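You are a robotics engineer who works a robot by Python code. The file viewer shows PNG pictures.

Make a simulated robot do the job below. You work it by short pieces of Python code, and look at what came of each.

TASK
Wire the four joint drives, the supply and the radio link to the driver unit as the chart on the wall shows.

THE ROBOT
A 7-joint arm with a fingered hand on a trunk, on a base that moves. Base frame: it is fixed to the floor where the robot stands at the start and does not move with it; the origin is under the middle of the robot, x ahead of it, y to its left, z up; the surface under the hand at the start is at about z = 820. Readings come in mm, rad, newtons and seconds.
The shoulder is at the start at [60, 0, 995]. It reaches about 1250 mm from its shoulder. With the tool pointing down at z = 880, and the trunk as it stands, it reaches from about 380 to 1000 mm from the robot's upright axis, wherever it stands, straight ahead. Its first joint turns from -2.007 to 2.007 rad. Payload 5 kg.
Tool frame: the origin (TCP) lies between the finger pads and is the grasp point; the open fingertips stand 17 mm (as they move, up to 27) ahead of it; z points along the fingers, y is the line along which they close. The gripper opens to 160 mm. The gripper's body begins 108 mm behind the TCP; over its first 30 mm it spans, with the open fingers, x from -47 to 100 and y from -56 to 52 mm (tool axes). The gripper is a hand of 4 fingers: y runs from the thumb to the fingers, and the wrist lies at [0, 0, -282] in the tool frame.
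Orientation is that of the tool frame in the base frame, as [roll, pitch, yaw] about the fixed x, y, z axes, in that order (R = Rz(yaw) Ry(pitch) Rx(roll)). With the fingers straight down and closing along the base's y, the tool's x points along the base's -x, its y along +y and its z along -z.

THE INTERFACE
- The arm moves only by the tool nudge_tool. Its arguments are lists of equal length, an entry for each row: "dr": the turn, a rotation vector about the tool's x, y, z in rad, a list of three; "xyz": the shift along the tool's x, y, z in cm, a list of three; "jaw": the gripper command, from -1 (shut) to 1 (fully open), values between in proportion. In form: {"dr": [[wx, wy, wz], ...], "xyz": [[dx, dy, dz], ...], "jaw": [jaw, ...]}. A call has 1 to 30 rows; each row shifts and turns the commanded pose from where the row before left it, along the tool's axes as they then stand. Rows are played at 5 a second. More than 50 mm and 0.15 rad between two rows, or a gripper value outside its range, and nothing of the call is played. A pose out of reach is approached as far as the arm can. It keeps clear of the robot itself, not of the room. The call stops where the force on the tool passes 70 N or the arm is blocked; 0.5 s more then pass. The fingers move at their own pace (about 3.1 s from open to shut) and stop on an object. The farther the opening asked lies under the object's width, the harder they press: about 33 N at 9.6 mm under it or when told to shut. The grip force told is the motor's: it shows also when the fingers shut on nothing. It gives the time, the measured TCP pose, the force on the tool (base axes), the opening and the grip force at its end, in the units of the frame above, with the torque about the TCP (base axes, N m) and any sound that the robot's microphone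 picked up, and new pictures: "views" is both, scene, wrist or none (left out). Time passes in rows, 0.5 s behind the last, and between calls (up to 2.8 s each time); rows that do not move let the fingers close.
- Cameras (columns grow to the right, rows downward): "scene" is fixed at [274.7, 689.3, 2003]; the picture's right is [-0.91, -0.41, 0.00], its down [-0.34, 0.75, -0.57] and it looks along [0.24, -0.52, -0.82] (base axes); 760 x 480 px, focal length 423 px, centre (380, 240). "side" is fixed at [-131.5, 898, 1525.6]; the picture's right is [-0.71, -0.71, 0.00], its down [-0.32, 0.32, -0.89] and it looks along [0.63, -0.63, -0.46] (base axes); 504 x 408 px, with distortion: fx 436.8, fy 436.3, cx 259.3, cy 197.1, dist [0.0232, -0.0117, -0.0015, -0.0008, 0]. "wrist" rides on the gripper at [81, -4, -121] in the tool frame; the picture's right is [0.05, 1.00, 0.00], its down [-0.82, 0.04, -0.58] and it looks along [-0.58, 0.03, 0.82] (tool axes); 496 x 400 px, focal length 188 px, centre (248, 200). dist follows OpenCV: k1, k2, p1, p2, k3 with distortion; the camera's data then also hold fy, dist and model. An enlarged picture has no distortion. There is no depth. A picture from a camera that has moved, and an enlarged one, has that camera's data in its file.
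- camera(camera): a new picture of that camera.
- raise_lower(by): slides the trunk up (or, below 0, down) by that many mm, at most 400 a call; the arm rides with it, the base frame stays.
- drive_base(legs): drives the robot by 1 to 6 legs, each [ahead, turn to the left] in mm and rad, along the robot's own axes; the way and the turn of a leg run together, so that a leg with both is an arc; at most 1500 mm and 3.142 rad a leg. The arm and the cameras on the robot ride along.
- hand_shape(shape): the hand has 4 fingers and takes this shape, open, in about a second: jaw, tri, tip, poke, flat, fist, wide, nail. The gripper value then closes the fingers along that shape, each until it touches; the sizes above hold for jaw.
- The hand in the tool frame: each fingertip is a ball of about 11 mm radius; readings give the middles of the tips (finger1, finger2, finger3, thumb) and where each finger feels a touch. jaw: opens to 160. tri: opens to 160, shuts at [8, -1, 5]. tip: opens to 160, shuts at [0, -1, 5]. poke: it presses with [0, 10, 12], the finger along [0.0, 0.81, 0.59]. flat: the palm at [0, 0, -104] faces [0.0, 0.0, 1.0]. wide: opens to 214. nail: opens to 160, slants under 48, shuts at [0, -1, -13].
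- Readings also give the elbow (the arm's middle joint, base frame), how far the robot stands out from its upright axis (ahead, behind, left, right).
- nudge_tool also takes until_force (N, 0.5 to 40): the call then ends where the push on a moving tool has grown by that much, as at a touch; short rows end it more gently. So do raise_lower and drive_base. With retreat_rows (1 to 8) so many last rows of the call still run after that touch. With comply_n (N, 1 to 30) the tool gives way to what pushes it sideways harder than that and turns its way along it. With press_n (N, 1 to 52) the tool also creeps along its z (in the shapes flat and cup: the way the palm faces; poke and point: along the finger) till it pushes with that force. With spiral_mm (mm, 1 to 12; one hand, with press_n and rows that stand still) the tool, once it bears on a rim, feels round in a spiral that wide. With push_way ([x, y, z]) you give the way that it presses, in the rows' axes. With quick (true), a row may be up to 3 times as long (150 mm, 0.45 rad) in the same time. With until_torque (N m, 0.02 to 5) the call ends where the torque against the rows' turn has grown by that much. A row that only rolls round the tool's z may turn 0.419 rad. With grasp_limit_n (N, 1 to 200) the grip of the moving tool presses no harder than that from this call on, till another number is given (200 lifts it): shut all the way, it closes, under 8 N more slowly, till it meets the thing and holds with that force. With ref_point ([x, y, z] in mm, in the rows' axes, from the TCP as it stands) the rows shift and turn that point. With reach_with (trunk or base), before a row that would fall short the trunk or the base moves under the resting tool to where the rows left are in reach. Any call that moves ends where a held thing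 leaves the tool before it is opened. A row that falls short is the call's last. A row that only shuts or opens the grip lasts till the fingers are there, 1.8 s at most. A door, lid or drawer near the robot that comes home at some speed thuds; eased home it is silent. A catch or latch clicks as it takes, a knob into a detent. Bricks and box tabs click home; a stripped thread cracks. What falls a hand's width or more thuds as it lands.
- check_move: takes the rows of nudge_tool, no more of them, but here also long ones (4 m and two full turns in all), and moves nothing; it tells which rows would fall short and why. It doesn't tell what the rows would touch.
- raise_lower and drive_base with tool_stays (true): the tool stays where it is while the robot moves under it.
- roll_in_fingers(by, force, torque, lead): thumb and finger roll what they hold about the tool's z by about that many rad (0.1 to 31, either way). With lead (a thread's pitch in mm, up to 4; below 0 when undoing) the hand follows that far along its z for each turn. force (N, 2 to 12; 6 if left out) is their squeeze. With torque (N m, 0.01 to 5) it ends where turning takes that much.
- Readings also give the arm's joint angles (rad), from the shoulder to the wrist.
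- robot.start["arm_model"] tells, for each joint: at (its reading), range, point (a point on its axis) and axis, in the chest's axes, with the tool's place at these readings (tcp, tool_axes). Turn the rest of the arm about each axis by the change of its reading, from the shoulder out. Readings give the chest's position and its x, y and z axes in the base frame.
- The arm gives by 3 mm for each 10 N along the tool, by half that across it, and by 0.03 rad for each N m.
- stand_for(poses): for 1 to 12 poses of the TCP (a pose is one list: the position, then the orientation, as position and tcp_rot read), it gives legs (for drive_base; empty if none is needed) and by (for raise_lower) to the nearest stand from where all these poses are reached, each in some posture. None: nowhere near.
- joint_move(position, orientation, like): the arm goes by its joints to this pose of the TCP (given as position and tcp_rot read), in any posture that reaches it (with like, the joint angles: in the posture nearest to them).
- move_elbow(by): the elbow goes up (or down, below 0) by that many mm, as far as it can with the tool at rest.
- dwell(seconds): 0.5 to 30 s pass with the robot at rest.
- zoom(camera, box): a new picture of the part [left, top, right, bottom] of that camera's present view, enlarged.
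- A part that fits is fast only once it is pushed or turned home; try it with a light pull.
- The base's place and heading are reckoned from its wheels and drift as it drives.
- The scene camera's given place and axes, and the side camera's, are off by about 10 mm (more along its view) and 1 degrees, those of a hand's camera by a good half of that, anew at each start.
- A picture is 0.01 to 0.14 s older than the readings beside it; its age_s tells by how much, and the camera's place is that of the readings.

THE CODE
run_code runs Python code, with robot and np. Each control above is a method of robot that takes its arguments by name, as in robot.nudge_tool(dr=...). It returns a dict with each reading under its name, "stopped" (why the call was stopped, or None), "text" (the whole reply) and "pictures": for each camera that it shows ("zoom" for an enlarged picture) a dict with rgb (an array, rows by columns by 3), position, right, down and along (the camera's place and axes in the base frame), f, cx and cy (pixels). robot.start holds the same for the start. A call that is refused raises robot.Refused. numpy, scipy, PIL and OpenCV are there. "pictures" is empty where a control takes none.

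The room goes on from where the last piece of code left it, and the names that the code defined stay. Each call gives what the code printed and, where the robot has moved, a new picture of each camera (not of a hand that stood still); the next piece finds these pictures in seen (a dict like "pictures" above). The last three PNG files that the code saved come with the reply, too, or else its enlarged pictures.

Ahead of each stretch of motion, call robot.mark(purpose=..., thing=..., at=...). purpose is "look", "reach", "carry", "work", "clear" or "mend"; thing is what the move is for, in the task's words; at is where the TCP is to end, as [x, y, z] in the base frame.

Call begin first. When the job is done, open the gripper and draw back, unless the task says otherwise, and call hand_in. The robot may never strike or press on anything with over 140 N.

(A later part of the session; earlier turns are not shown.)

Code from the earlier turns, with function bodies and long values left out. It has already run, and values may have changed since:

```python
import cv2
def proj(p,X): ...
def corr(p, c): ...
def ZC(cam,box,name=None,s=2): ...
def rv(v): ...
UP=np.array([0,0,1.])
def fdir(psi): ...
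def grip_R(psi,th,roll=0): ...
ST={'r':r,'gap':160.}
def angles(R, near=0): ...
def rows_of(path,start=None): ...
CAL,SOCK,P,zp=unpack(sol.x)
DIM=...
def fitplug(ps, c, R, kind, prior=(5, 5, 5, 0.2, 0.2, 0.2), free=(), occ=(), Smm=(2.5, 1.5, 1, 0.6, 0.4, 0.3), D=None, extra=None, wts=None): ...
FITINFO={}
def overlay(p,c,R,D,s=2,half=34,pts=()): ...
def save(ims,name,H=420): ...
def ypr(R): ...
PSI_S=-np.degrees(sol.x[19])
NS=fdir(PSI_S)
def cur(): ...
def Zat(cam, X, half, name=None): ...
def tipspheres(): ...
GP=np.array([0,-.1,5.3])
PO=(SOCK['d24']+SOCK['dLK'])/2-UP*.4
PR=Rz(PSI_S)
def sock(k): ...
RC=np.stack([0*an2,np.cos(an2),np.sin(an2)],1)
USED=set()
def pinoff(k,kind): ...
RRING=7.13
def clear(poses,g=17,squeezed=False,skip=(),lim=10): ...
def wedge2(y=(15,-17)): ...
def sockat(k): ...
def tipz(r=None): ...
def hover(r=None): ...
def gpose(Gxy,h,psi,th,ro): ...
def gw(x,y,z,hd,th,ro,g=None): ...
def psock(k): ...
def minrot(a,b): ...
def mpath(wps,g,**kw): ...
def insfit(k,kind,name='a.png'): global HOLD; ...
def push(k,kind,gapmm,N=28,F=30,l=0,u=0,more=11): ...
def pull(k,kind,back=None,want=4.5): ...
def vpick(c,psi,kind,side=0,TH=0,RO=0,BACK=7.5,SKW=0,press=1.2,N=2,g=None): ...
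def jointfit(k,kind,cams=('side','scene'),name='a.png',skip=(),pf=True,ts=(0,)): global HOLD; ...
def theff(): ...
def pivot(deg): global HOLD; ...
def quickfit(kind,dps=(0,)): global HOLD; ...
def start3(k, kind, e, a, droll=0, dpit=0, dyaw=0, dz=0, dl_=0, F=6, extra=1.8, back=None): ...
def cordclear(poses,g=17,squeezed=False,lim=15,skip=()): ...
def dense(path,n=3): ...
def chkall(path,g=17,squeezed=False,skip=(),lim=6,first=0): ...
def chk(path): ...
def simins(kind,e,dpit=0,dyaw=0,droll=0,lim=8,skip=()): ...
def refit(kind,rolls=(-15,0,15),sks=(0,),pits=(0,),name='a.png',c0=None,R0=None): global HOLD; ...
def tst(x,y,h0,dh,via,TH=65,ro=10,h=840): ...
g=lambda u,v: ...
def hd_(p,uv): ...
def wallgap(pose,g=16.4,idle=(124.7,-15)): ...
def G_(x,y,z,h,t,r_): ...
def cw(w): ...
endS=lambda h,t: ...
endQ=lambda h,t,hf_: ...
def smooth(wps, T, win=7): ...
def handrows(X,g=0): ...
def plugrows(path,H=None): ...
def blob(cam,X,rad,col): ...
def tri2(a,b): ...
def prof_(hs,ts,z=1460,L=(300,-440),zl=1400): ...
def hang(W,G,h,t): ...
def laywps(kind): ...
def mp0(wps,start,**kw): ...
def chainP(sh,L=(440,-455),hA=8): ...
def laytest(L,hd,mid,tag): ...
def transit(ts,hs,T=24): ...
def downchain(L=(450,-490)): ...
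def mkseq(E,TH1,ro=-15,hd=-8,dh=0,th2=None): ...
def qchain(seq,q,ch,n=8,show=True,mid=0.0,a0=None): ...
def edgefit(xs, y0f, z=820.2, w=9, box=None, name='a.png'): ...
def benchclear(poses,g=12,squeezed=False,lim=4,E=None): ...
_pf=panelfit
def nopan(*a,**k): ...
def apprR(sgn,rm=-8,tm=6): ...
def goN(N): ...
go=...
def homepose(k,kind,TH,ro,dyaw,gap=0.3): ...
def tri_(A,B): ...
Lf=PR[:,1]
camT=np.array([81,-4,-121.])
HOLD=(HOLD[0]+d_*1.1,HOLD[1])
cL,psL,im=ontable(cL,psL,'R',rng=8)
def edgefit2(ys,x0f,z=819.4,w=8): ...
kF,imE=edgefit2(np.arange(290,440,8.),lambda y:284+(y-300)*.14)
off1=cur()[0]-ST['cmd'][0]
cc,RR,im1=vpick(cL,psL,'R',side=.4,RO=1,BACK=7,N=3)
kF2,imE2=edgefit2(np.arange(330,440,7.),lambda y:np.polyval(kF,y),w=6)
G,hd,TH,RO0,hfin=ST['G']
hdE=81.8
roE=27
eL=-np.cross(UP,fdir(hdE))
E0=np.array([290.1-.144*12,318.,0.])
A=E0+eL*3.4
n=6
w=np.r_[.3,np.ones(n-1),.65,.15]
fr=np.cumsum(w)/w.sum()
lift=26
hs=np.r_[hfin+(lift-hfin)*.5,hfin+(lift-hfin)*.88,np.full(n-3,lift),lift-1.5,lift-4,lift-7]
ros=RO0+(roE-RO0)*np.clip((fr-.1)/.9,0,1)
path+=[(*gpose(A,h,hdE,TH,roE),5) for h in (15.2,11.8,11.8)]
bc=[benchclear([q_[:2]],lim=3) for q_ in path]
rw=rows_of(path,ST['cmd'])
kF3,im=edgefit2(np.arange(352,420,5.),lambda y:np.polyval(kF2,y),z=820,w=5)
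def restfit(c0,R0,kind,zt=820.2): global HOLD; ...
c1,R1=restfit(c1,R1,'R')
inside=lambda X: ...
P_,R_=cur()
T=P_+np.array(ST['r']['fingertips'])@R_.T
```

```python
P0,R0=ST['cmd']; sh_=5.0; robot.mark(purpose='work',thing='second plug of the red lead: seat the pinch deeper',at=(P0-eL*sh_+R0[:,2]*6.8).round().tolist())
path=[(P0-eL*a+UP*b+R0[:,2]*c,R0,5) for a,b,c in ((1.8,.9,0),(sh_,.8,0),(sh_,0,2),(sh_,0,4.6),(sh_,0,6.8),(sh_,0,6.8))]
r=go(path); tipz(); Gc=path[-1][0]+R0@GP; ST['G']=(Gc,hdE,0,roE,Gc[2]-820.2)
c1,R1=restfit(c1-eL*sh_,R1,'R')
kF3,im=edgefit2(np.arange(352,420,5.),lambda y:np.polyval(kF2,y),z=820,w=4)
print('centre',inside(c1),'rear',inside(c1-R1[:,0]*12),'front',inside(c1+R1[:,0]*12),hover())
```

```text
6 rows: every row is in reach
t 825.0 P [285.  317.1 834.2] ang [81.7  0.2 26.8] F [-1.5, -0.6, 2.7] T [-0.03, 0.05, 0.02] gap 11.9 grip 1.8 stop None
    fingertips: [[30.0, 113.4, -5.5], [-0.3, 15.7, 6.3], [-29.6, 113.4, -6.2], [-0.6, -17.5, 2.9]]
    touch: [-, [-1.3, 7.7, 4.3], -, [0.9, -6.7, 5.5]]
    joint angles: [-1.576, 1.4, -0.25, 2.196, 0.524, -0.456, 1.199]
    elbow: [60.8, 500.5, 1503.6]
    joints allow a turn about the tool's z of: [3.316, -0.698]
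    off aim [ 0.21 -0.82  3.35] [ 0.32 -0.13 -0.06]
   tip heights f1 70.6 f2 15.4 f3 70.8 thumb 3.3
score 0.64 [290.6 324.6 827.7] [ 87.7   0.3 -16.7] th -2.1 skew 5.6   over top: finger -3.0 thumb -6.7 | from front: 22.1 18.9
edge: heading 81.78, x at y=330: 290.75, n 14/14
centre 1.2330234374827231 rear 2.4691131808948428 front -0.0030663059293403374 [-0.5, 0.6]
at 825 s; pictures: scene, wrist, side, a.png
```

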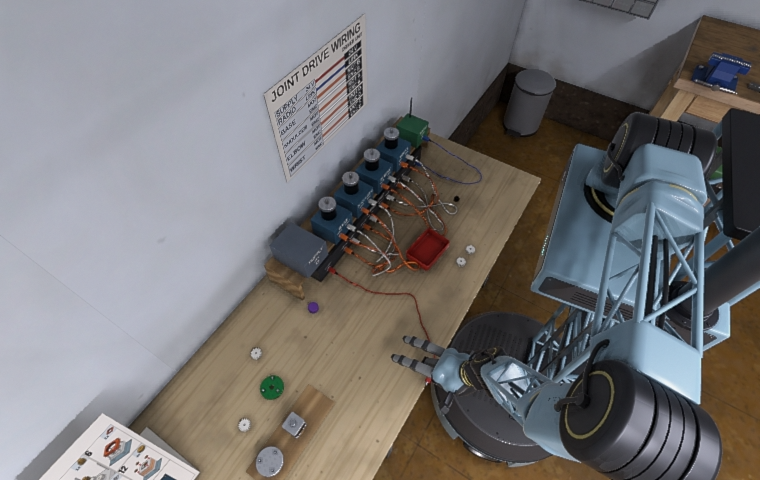

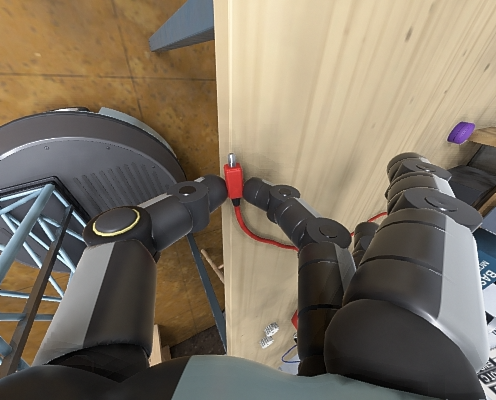

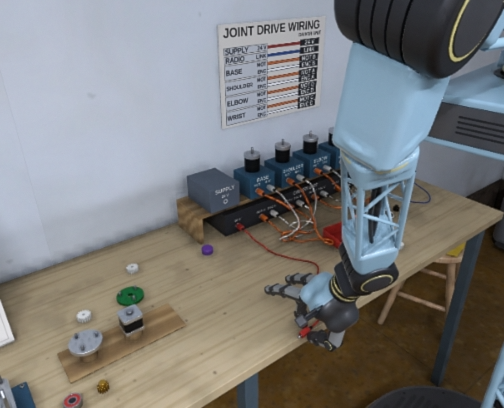

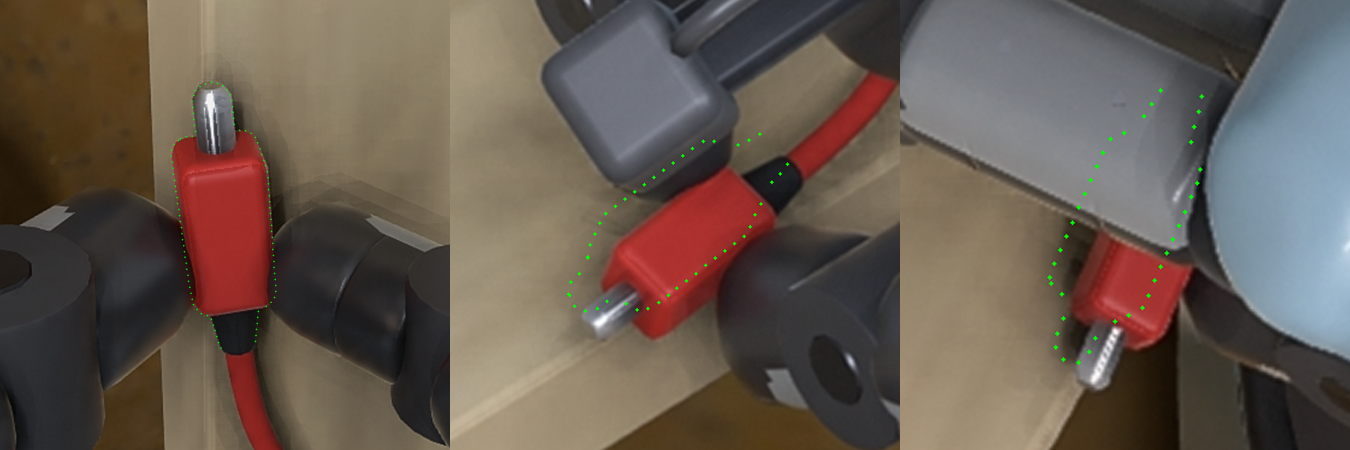

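```python
P0,R0=ST['cmd']; G2=Gc+R0[:,2]*2.0+eL*.6; h2=G2[2]-820.2; n=10; TH1=58
fs_=np.cumsum([.5,.9]+[1]*(n-4)+[.9,.6]); fs_/=fs_[-1]
path=[(*gpose(G2,h2,hdE,0,roE),5)]*2+[(*gpose(G2,h2+.8*min(1,f_*2),hdE,TH1*f_,roE),3) for f_ in fs_]; path+=[path[-1]]
print({str(k):v for k,v in benchclear([(q_[0]+UP*2.5,q_[1]) for q_ in path],g=10,lim=6).items()},chk(path))
robot.mark(purpose='work',thing='second plug of the red lead: tilt the hand about the pinch',at=path[-1][0].round().tolist())
r=go(path,grasp_limit_n=1.9); tipz(); pivot(-TH1*.8); HOLD=(HOLD[0]+HOLD[1][:,2]*1.5,HOLD[1])
c1,R1=refit('R',rolls=(-10,0,10),sks=(0,),pits=(-7,0,7))
```

```text
{'ftip': 2.4, 'ttip': 0.2, 'tnail': 5.8} every row is in reach
13 rows: every row is in reach
t 832.1 P [289.5 311.2 829. ] ang [81.8 58.1 26.8] F [0.1, -0.3, 0.6] T [-0.03, -0.01, 0.06] gap 11.6 grip 2.1 stop None
    fingertips: [[30.1, 115.5, -7.6], [-0.4, 13.7, 6.0], [-30.2, 115.3, -6.9], [0.9, -17.5, 4.2]]
    touch: [-, [-0.3, 6.0, 4.1], -, [1.2, -8.0, 5.5]]
    joint angles: [-0.255, 1.826, 0.106, 2.173, -0.712, -1.618, 0.332]
    elbow: [507.4, 122.9, 1292.7]
    joints allow a turn about the tool's z of: [1.571, -1.396]
    off aim [ 0.29 -1.3   0.07] [0.26 0.08 0.06]
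   tip heights f1 86.0 f2 10.4 f3 39.8 thumb -1.8
score 0.64 [289.6 324.  826.8] [ 98.5  -6.9 -21.6] th 44.3 skew 11.6   over top: finger -6.1 thumb -8.9 | from front: 23.6 18.6
at 832 s; pictures: scene, wrist, side, a.png
```

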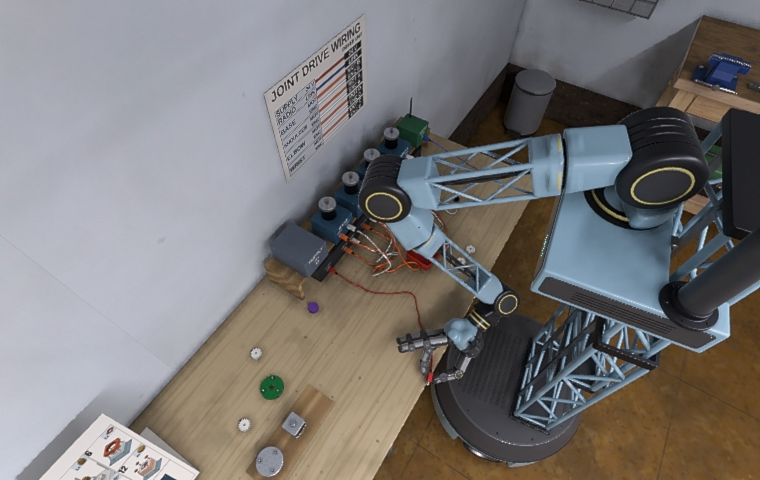

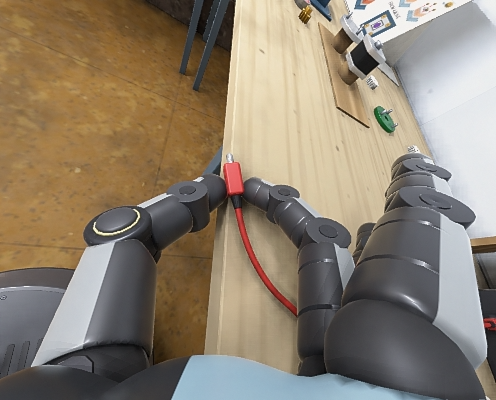

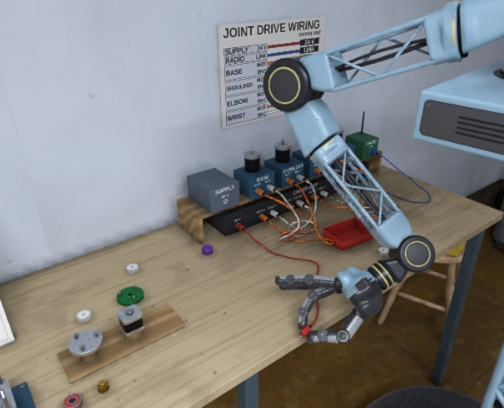

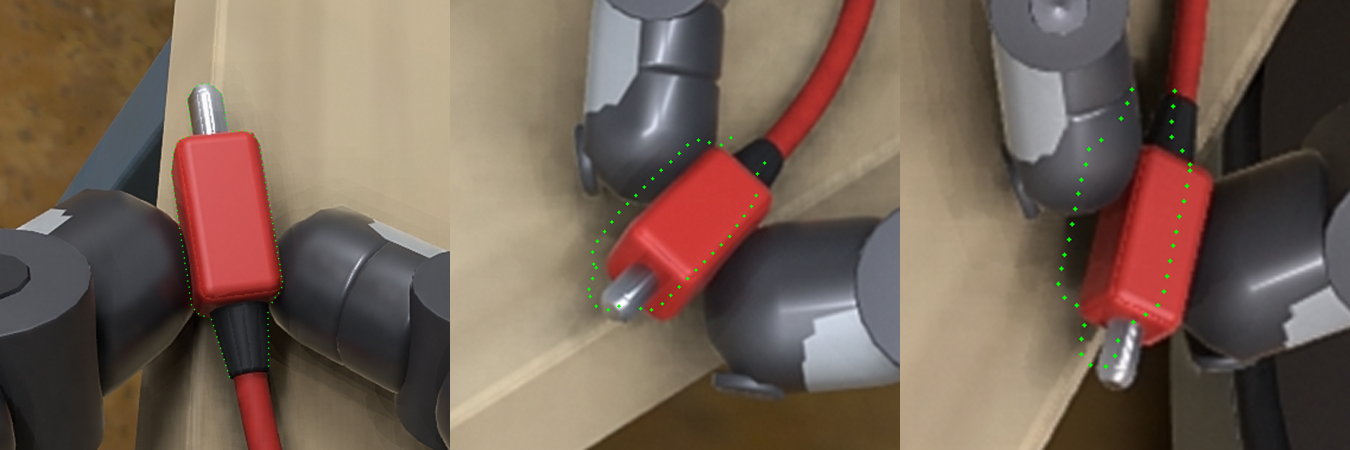

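```python
ch=np.array(ST['r']['chest position']); q=np.array(ST['r']['joint angles']); G1=ST['cmd'][0]+ST['cmd'][1]@GP; print(G1)
car=[(G1[0]+4,G1[1],852,81.8,56,24),(G1[0]+60,G1[1]-5,885,70,50,18),(440,290,925,42,42,16),(560,255,945,8,42,24),(625,212,942,-12,44,28),(655,188,938,-14,44,28),(690,183,938,-14,44,28)]
seq=[gw(*t,0) for t in car]; print(cw(seq)); print(qchain(seq,q,ch,show=False).round(2))
panelfit=_pf; ST['pan']=(PO,PR); USED.add('d24')
for TH in (42,46):
  for ro in (20,24,28,32):
    for dy in (-4,-7):
        ps=[homepose('SUP','R',TH,ro,dy)]; ps.append((ps[0][0]-NS*10,ps[0][1]))
        f_=lambda d:{str(a):b for a,b in d.items() if 'tnail' not in a}
        print(TH,ro,dy,f_(clear(ps,g=8,squeezed=True,lim=7)),'| open',f_(clear(ps[:1],g=20,lim=5)),f_(cordclear(ps,8,True,lim=8)))
```

```text
[291.3365 317.5728 824.9591]
every row is in reach
[[  -0.25    1.75    0.12    2.25   -0.68   -1.57    0.36    0.    518.94  122.77 1329.42]
 [  -0.16    1.62    0.24    2.34   -0.43   -1.47    0.46    0.    540.23   88.26 1394.98]
 [  -0.04    1.52    0.52    2.37    0.14   -1.47    0.54    0.    550.76   41.08 1448.67]
 [  -0.01    1.53    0.75    2.12    0.69   -1.6     0.56    0.    551.44   32.89 1452.21]
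 [   0.02    1.56    0.81    1.9     0.91   -1.67    0.56    0.    551.48   21.89 1436.42]
 [   0.06    1.55    0.79    1.86    0.9    -1.63    0.52    0.    552.12    2.32 1439.92]
 [   0.07    1.55    0.79    1.8     0.9    -1.58    0.47    0.    552.28   -3.69 1444.27]]
42 20 -4 {'module/f1': 0.7} | open {} {}
42 20 -7 {'module/f1': 3.7} | open {} {}
42 24 -4 {'module/f1': 6.8} | open {} {}
42 24 -7 {} | open {} {}
42 28 -4 {} | open {} {}
42 28 -7 {} | open {} {}
42 32 -4 {} | open {} {}
42 32 -7 {} | open {} {}
46 20 -4 {'module/f1': 1.1} | open {} {}
46 20 -7 {'module/f1': 4.5} | open {} {}
46 24 -4 {'module/f1': 6.7} | open {} {}
46 24 -7 {} | open {} {}
46 28 -4 {} | open {} {}
46 28 -7 {} | open {} {}
46 32 -4 {} | open {} {}
46 32 -7 {} | open {} {}
at 832 s; pictures: scene, wrist, side
```

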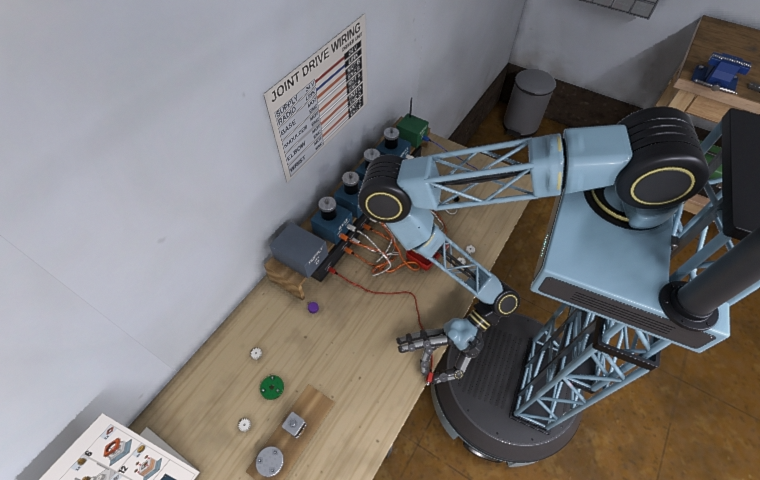

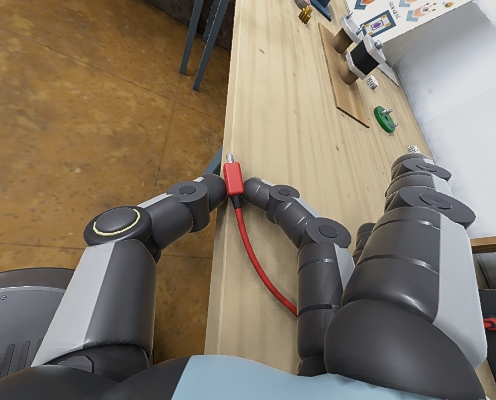

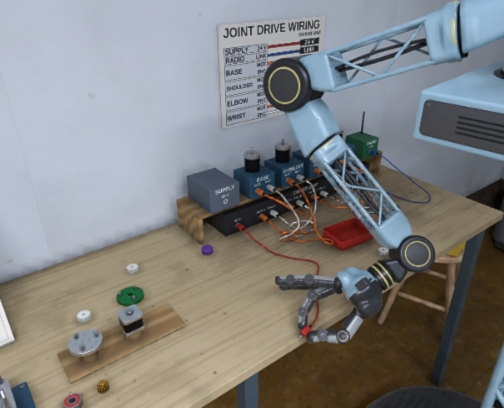

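```python
P0,R0=ST['cmd']
path=[(P0+UP*1.2,R0,0)]+mpath([gw(*t,0) for t in car[:2]],0,vmax=26)
print({str(k):v for k,v in benchclear(dense(path)[3:],g=10,squeezed=True,lim=4).items()})
robot.mark(purpose='carry',thing='second plug of the red lead to SUPPLY 24 V',at=sockat('SUP'))
r=go(path,grasp_limit_n=9)
c1,R1=refit('R',rolls=(-10,0,10),sks=(-4,0),pits=(-5,0,5))
```

```text
{'ttip': 0.0}
7 rows: every row is in reach
t 833.8 P [349.  307.6 891.8] ang [69.9 50.4 18.2] F [-0.5, 0.1, -0.1] T [-0.03, 0.02, 0.0] gap 8.2 grip 9.3 stop None
    fingertips: [[29.7, 95.7, 4.9], [0.0, 12.8, 6.2], [-29.8, 94.5, 3.5], [-0.4, -17.0, 4.2]]
    touch: [-, [0.0, 5.8, 4.8], -, [-0.4, -7.3, 6.4]]
    joint angles: [-0.159, 1.62, 0.237, 2.349, -0.438, -1.48, 0.461]
    elbow: [539.9, 89.1, 1396.5]
    joints allow a turn about the tool's z of: [1.571, -3.142]
    off aim [ 0.68 -2.25  3.25] [ 0.3  -0.38 -0.04]
score 0.67 [352.5 318.  890.3] [ 82.3  -5.5 -12.9] th 41.2 skew 10.0   over top: finger -6.8 thumb -8.9 | from front: 22.9 18.7
at 834 s; pictures: scene, wrist, side, a.png
```

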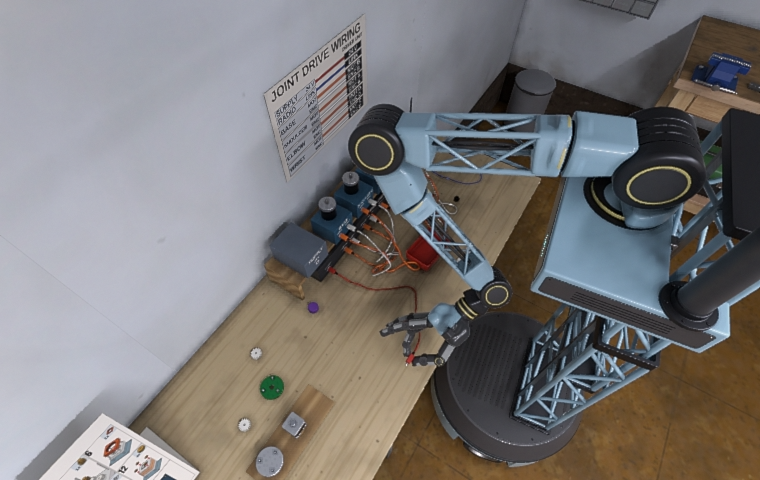

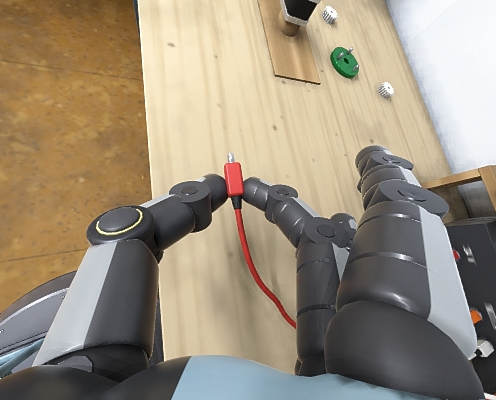

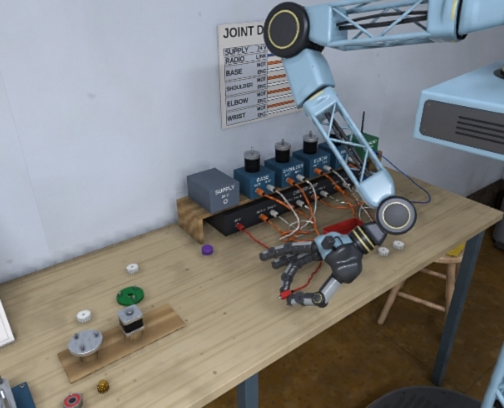

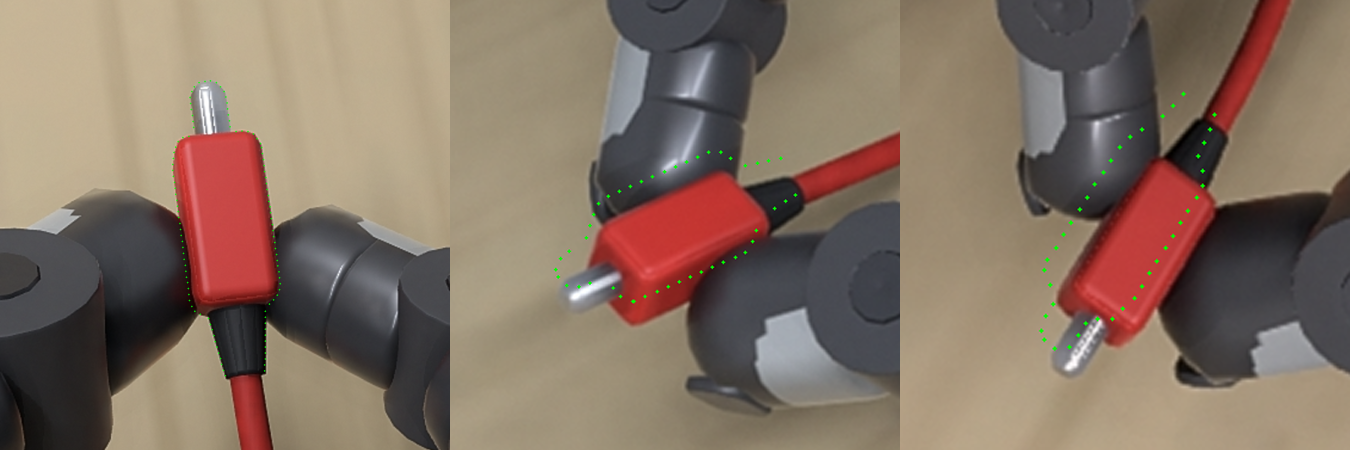

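```python
def aligned(k,kind,d,ro,sh=np.zeros(3),hold=None):
    H=hold or HOLD; R=grip_R(PSI_S,theff(),ro); R=minrot(R@H[1][:,0],NS)@R; T=sock(k)+sh-NS*d
    return T-R@(H[0]+H[1][:,0]*(13+DIM[kind]['lp'])),R
for ro in (18,22,26):
    Ph,Rh=aligned('SUP','R',-9.3,ro); print(ro,np.round(angles(Rh),1),{str(a):b for a,b in clear([(Ph,Rh)],g=8,squeezed=True,lim=10).items()},{str(a):b for a,b in clear([(Ph,Rh)],g=19,lim=6).items()})
Ph,Rh=aligned('SUP','R',12,23,sh=np.array([1.8,-3,1.2])); hv=(Ph-np.array([1.5,0,1.5]),*angles(Rh),0); print(hv)
wps=[gw(440,290,925,42,44,17,0),gw(560,250,945,5,44,21,0),(hv[0]-NS*26+Lf*8+UP*2,hv[1]+1,hv[2],hv[3],0),hv]
path=mpath(wps,0,vmax=36); chkall(path,g=8,squeezed=True,lim=10); print(chk(path))
```

```text
18 [-18.4  44.4  17.7] {'supply/tnail': 3.6, 'supply/ttip': 6.2, 'module/f1': 6.5} {'supply/tnail': 2.6, 'supply/ttip': 5.2}
22 [-18.6  45.2  21.6] {'supply/tnail': 3.6, 'supply/ttip': 6.2, 'module/f1': 9.4} {'supply/tnail': 2.6, 'supply/ttip': 5.2}
26 [-19.   46.1  25.6] {'supply/tnail': 3.6, 'supply/ttip': 6.2} {'supply/tnail': 2.6, 'supply/ttip': 5.2}
(array([656.1149, 187.9474, 940.2209]), np.float64(-18.724683626362463), np.float64(45.42644342666985), np.float64(22.627551835585084), 0)
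15 rows {} {}
every row is in reach
at 834 s; pictures: scene, wrist, side
```

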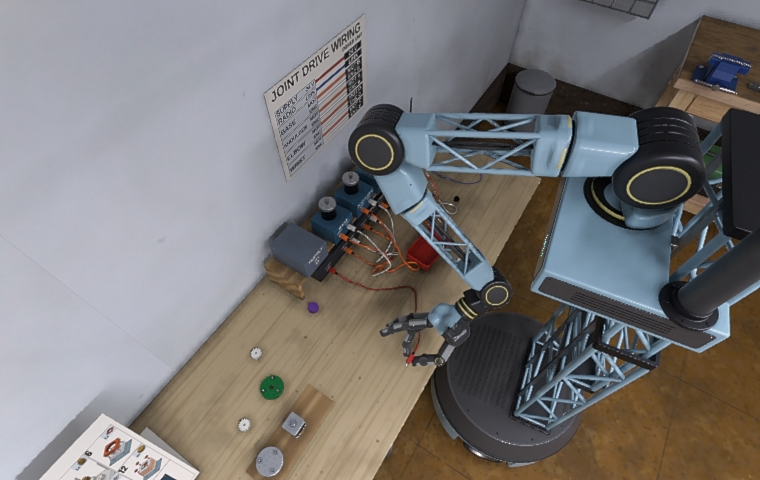

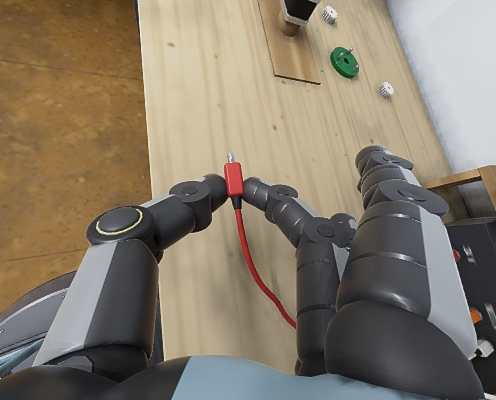

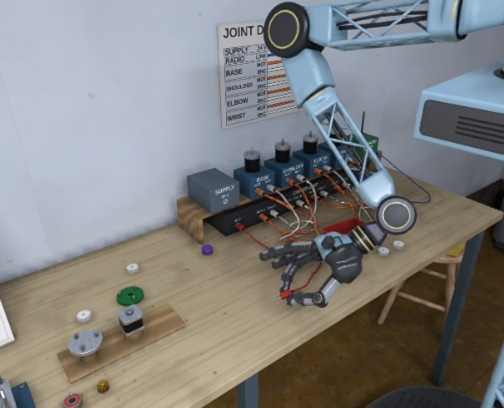

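```python
r=go(path,grasp_limit_n=11)
panelfit(); quickfit('R',dps=(-6,0,6)); e,a=jointfit('SUP','R',pf=False)
```

```text
15 rows: every row is in reach
t 837.2 P [656.9 185.3 941.1] ang [-18.7  45.1  22.6] F [0.3, 0.0, 0.3] T [0.01, -0.01, 0.02] gap 7.8 grip 11.1 stop None
    fingertips: [[29.7, 95.7, 4.9], [0.0, 12.8, 6.2], [-29.8, 94.5, 3.5], [-0.4, -17.0, 4.2]]
    touch: [-, [-0.2, 6.3, 5.5], -, [-0.6, -7.3, 5.1]]
    joint angles: [0.12, 1.59, 0.846, 1.871, 0.852, -1.651, 0.588]
    elbow: [555.1, -29.9, 1425.3]
    joints allow a turn about the tool's z of: [1.571, -4.014]
    off aim [ 0.44 -2.56  1.55] [ 0.1   0.1  -0.05]
panel shift [ 1.47 -3.7   0.43] turn [ 0.   -0.02 -0.06] R 7.13 SUP:48/0.02
quick: score 0.62 th_eff 40.0   over top: finger -7.4 thumb -8.3 | from front: 22.8 19.1
pts [124, 0, 23] th_eff 40.5 skew 9.0   over top: finger -8.7 thumb -8.4 | from front: 22.6 19.0
SUP pin tip: in -12.05 left -1.79 up 2.01 | yaw -0.6 pitch(up) 0.9
at 837 s; pictures: scene, wrist, side, a.png
```

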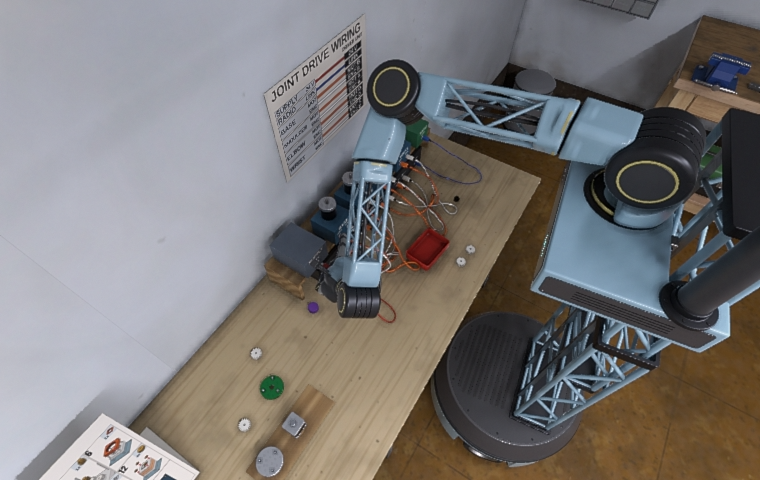

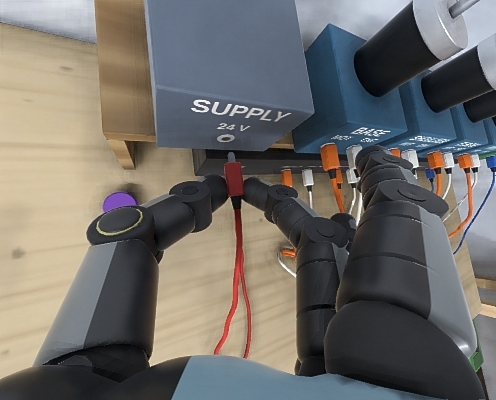

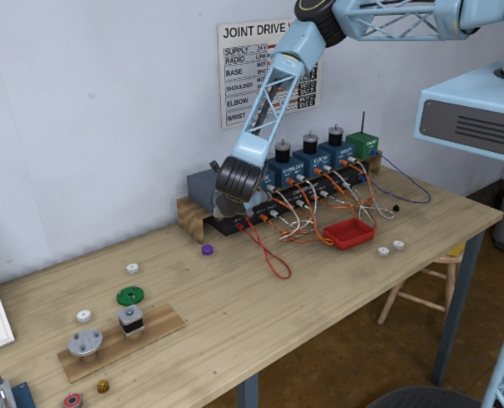

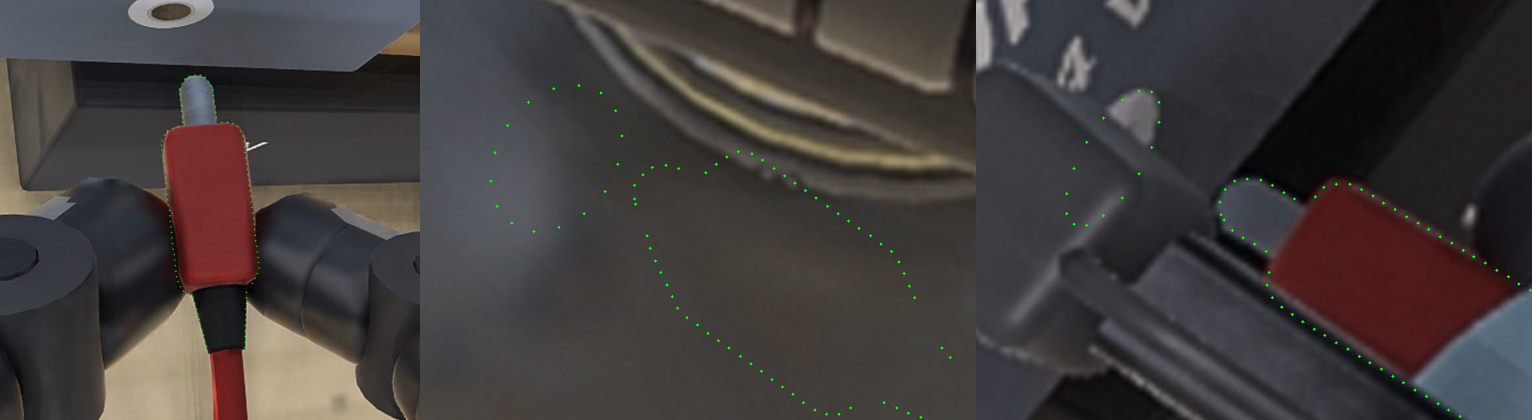

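```python
d_=(camT-HOLD[0]); d_/=np.linalg.norm(d_); HOLD=(HOLD[0]+d_*.3,HOLD[1]); e,a=pinoff('SUP','R'); simins('R',e,-.5,.3)
robot.mark(purpose='carry',thing='red plug into SUPPLY 24 V',at=sockat('SUP'))
r=start3('SUP','R',e,a,dpit=-.5,dyaw=.3)
panelfit=nopan; g_=insfit('SUP','R')
p=Zat('wrist',psock('SUP'),22); im=cv2.resize(p['rgb'],None,fx=2,fy=2,interpolation=cv2.INTER_CUBIC)
for X in proj(p,psock('SUP')+RC[::2]@PR.T*RRING): cv2.circle(im,(int(X[0]*2),int(X[1]*2)),1,(255,0,0),-1)
save([im],'b.png',600)
```

```text
SUP pin tip: in -12.11 left -1.66 up 2.28 | yaw -0.6 pitch(up) 0.9
[-18.2  44.8  22.7] squeezed {'supply/tnail': 1.8, 'supply/ttip': 4.4, 'module/f1': 6.8} open {'supply/tnail': 1.0, 'supply/ttip': 3.5} True
t 839.1 P [673.3 186.3 940.6] ang [-18.4  45.   22.6] F [-1.8, 2.0, -1.9] T [0.01, -0.02, 0.01] gap 7.1 grip 11.4 stop None
    fingertips: [[29.7, 95.7, 4.9], [0.5, 11.8, 6.3], [-29.8, 94.5, 3.5], [-0.2, -14.7, 2.3]]
    touch: [-, [-0.5, 7.9, 5.3], -, [1.6, -6.2, 5.5]]
    joint angles: [0.12, 1.587, 0.843, 1.838, 0.85, -1.621, 0.559]
    elbow: [554.4, -28.1, 1424.5]
    joints allow a turn about the tool's z of: [1.571, -3.84]
    F panel [-2.1  1.7 -1.9]
SUP body to face 4.39 mm | yaw 0.8 pitch(up) -1.5 tool c [6.36 0.27 8.31]
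   over top: finger -8.5 thumb -8.4 | from front: 21.9 17.2
at 840 s; pictures: scene, wrist, side, a.png, b.png
```

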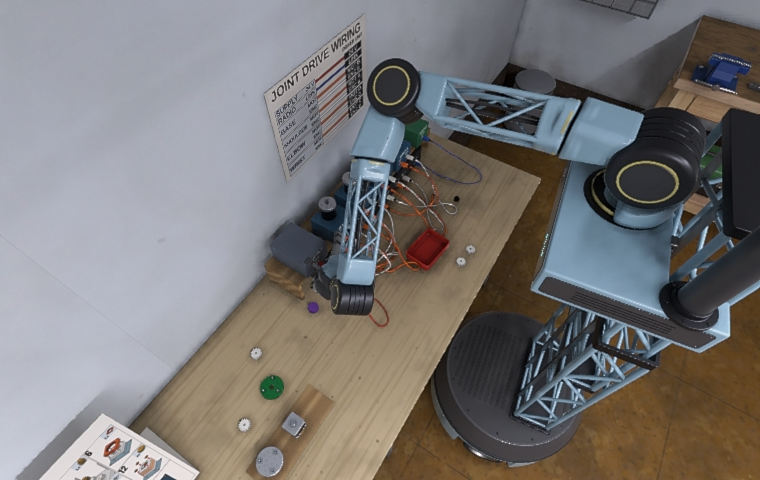

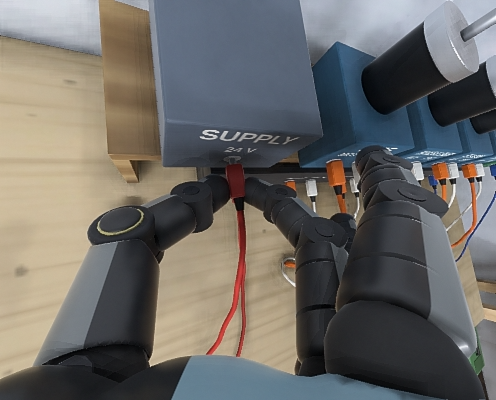

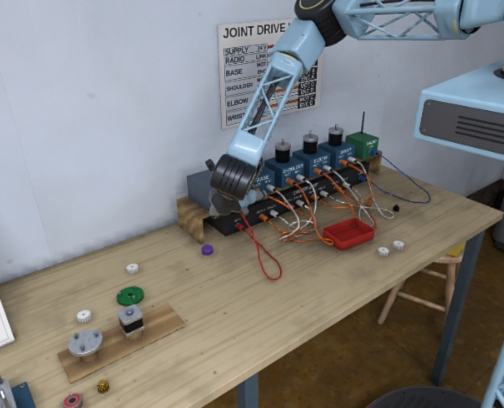

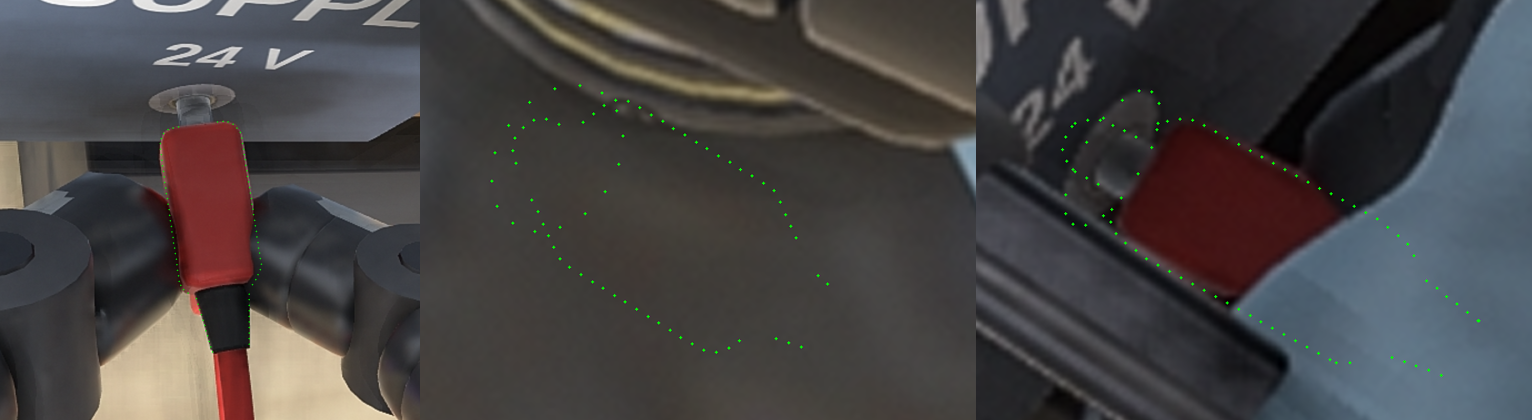

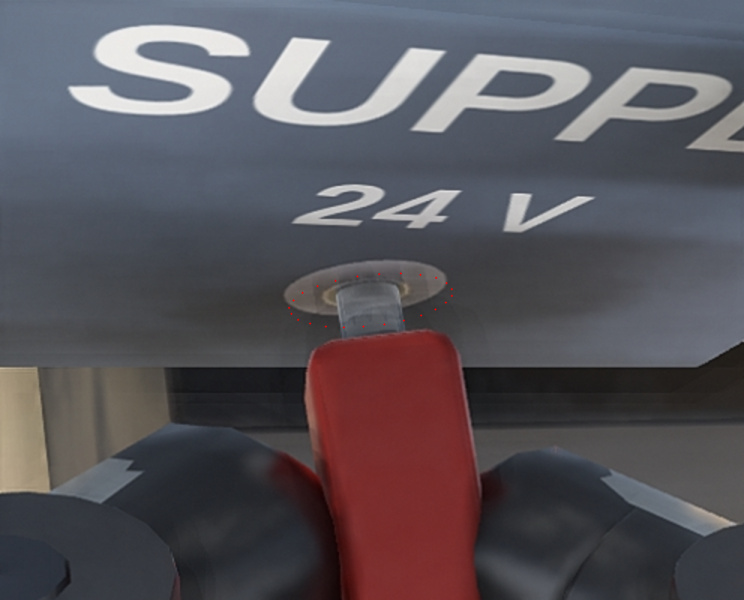

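```python
O_,Rp_=ST['pan']; ST['pan']=(O_+NS*1.1+Lf*.2,Rp_); g_=insfit('SUP','R')
r,g2=push('SUP','R',g_,N=23,more=7.6,l=.4,u=-.4); print(g2, 'snap' in r['text'])
save([Zat('wrist',psock('SUP')-NS*6,20)['rgb'],Zat('scene',sock('SUP')-NS*6,20)['rgb']],'b.png',520)
```

```text
SUP body to face 5.59 mm | yaw 1.2 pitch(up) -1.1 tool c [6.24 0.21 8.28]
   over top: finger -8.2 thumb -8.5 | from front: 21.8 17.0
t 841.4 P [682.3 185.4 940.3] ang [-18.   44.4  22.6] F [-15.5, 4.6, -3.6] T [0.04, 0.05, -0.03] gap 6.5 grip 22.8 stop None
    fingertips: [[30.6, 95.5, 3.8], [0.5, 11.8, 6.3], [-30.2, 95.0, 5.3], [0.3, -13.9, 3.4]]
    touch: [-, [-0.2, 8.5, 5.3], -, [1.5, -5.4, 4.1]]
    joint angles: [0.127, 1.583, 0.853, 1.826, 0.857, -1.611, 0.534]
    elbow: [549.7, -29.1, 1424.7]
    joints allow a turn about the tool's z of: [1.571, -3.84]
    heard: snap
    F panel [-16.    2.4  -3.6]
SUP body to face 1.07 mm | yaw -1.9 pitch(up) 0.4 tool c [5.83 1.68 6.72]
   over top: finger -9.7 thumb -8.5 | from front: 19.5 16.7
1.0653578995222717 True
at 841 s; pictures: scene, wrist, side, a.png, b.png
```

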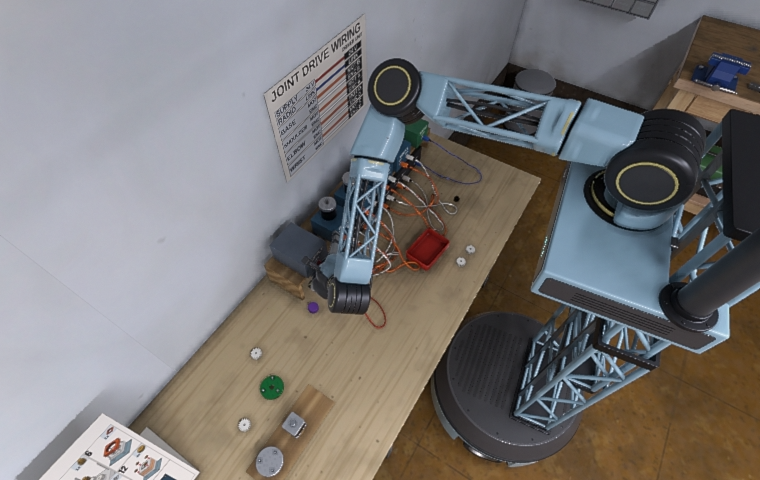

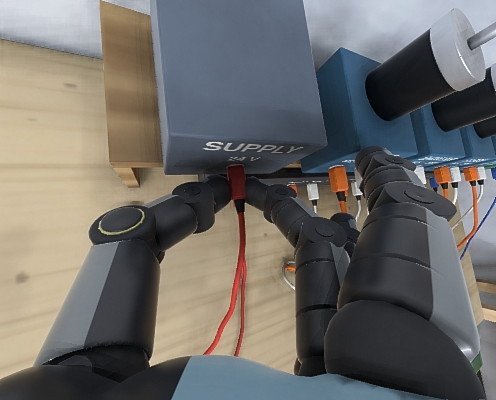

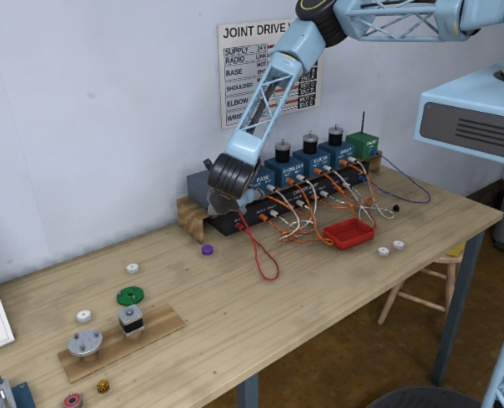

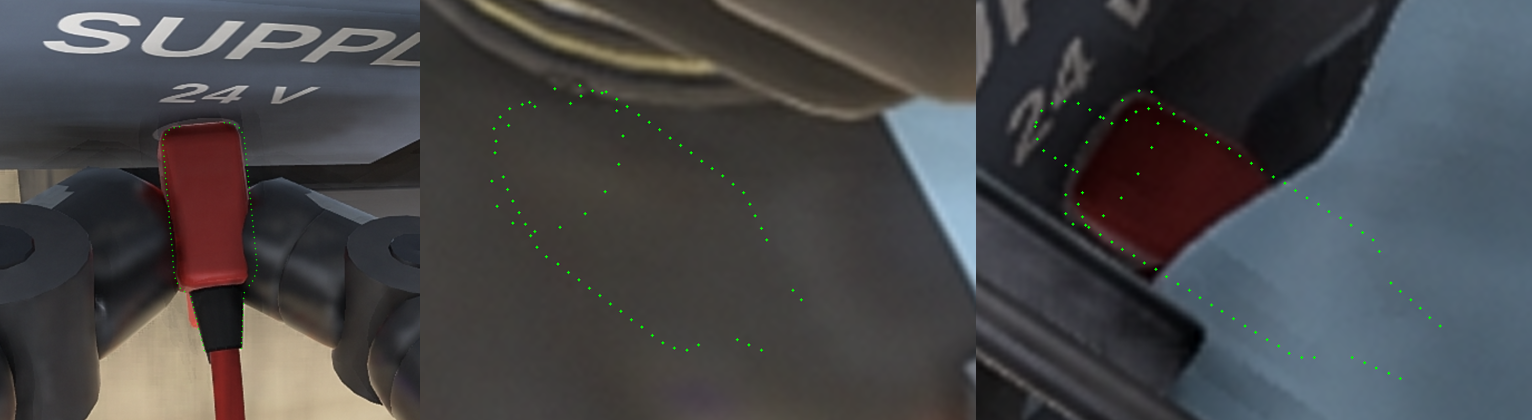

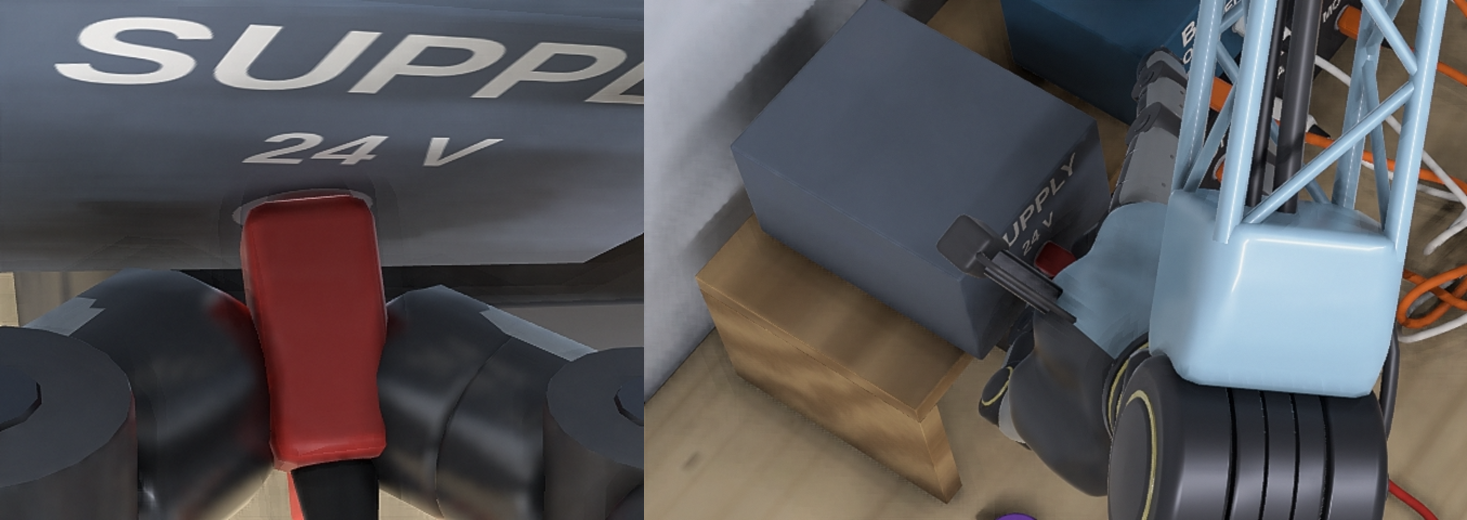

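```python
F_,im=pull('SUP','R',back=9.0)
if F_<2: F_,im=pull('SUP','R',back=(3.2-F_)*.42)
save([Zat('wrist',psock('SUP')-NS*6,20)['rgb']],'b.png',520)
```

```text
t 842.9 back 9.0 pull [ 1.4  4.1 -0.2] []
SUP body to face 1.05 mm | yaw 0.1 pitch(up) -0.4 tool c [6.53 0.81 7.25]
t 844.2 back 0.8 pull [3.1 1.8 0. ] []
SUP body to face 1.02 mm | yaw -0.2 pitch(up) -0.6 tool c [6.64 0.76 7.33]
at 844 s; pictures: scene, wrist, side, b.png
```

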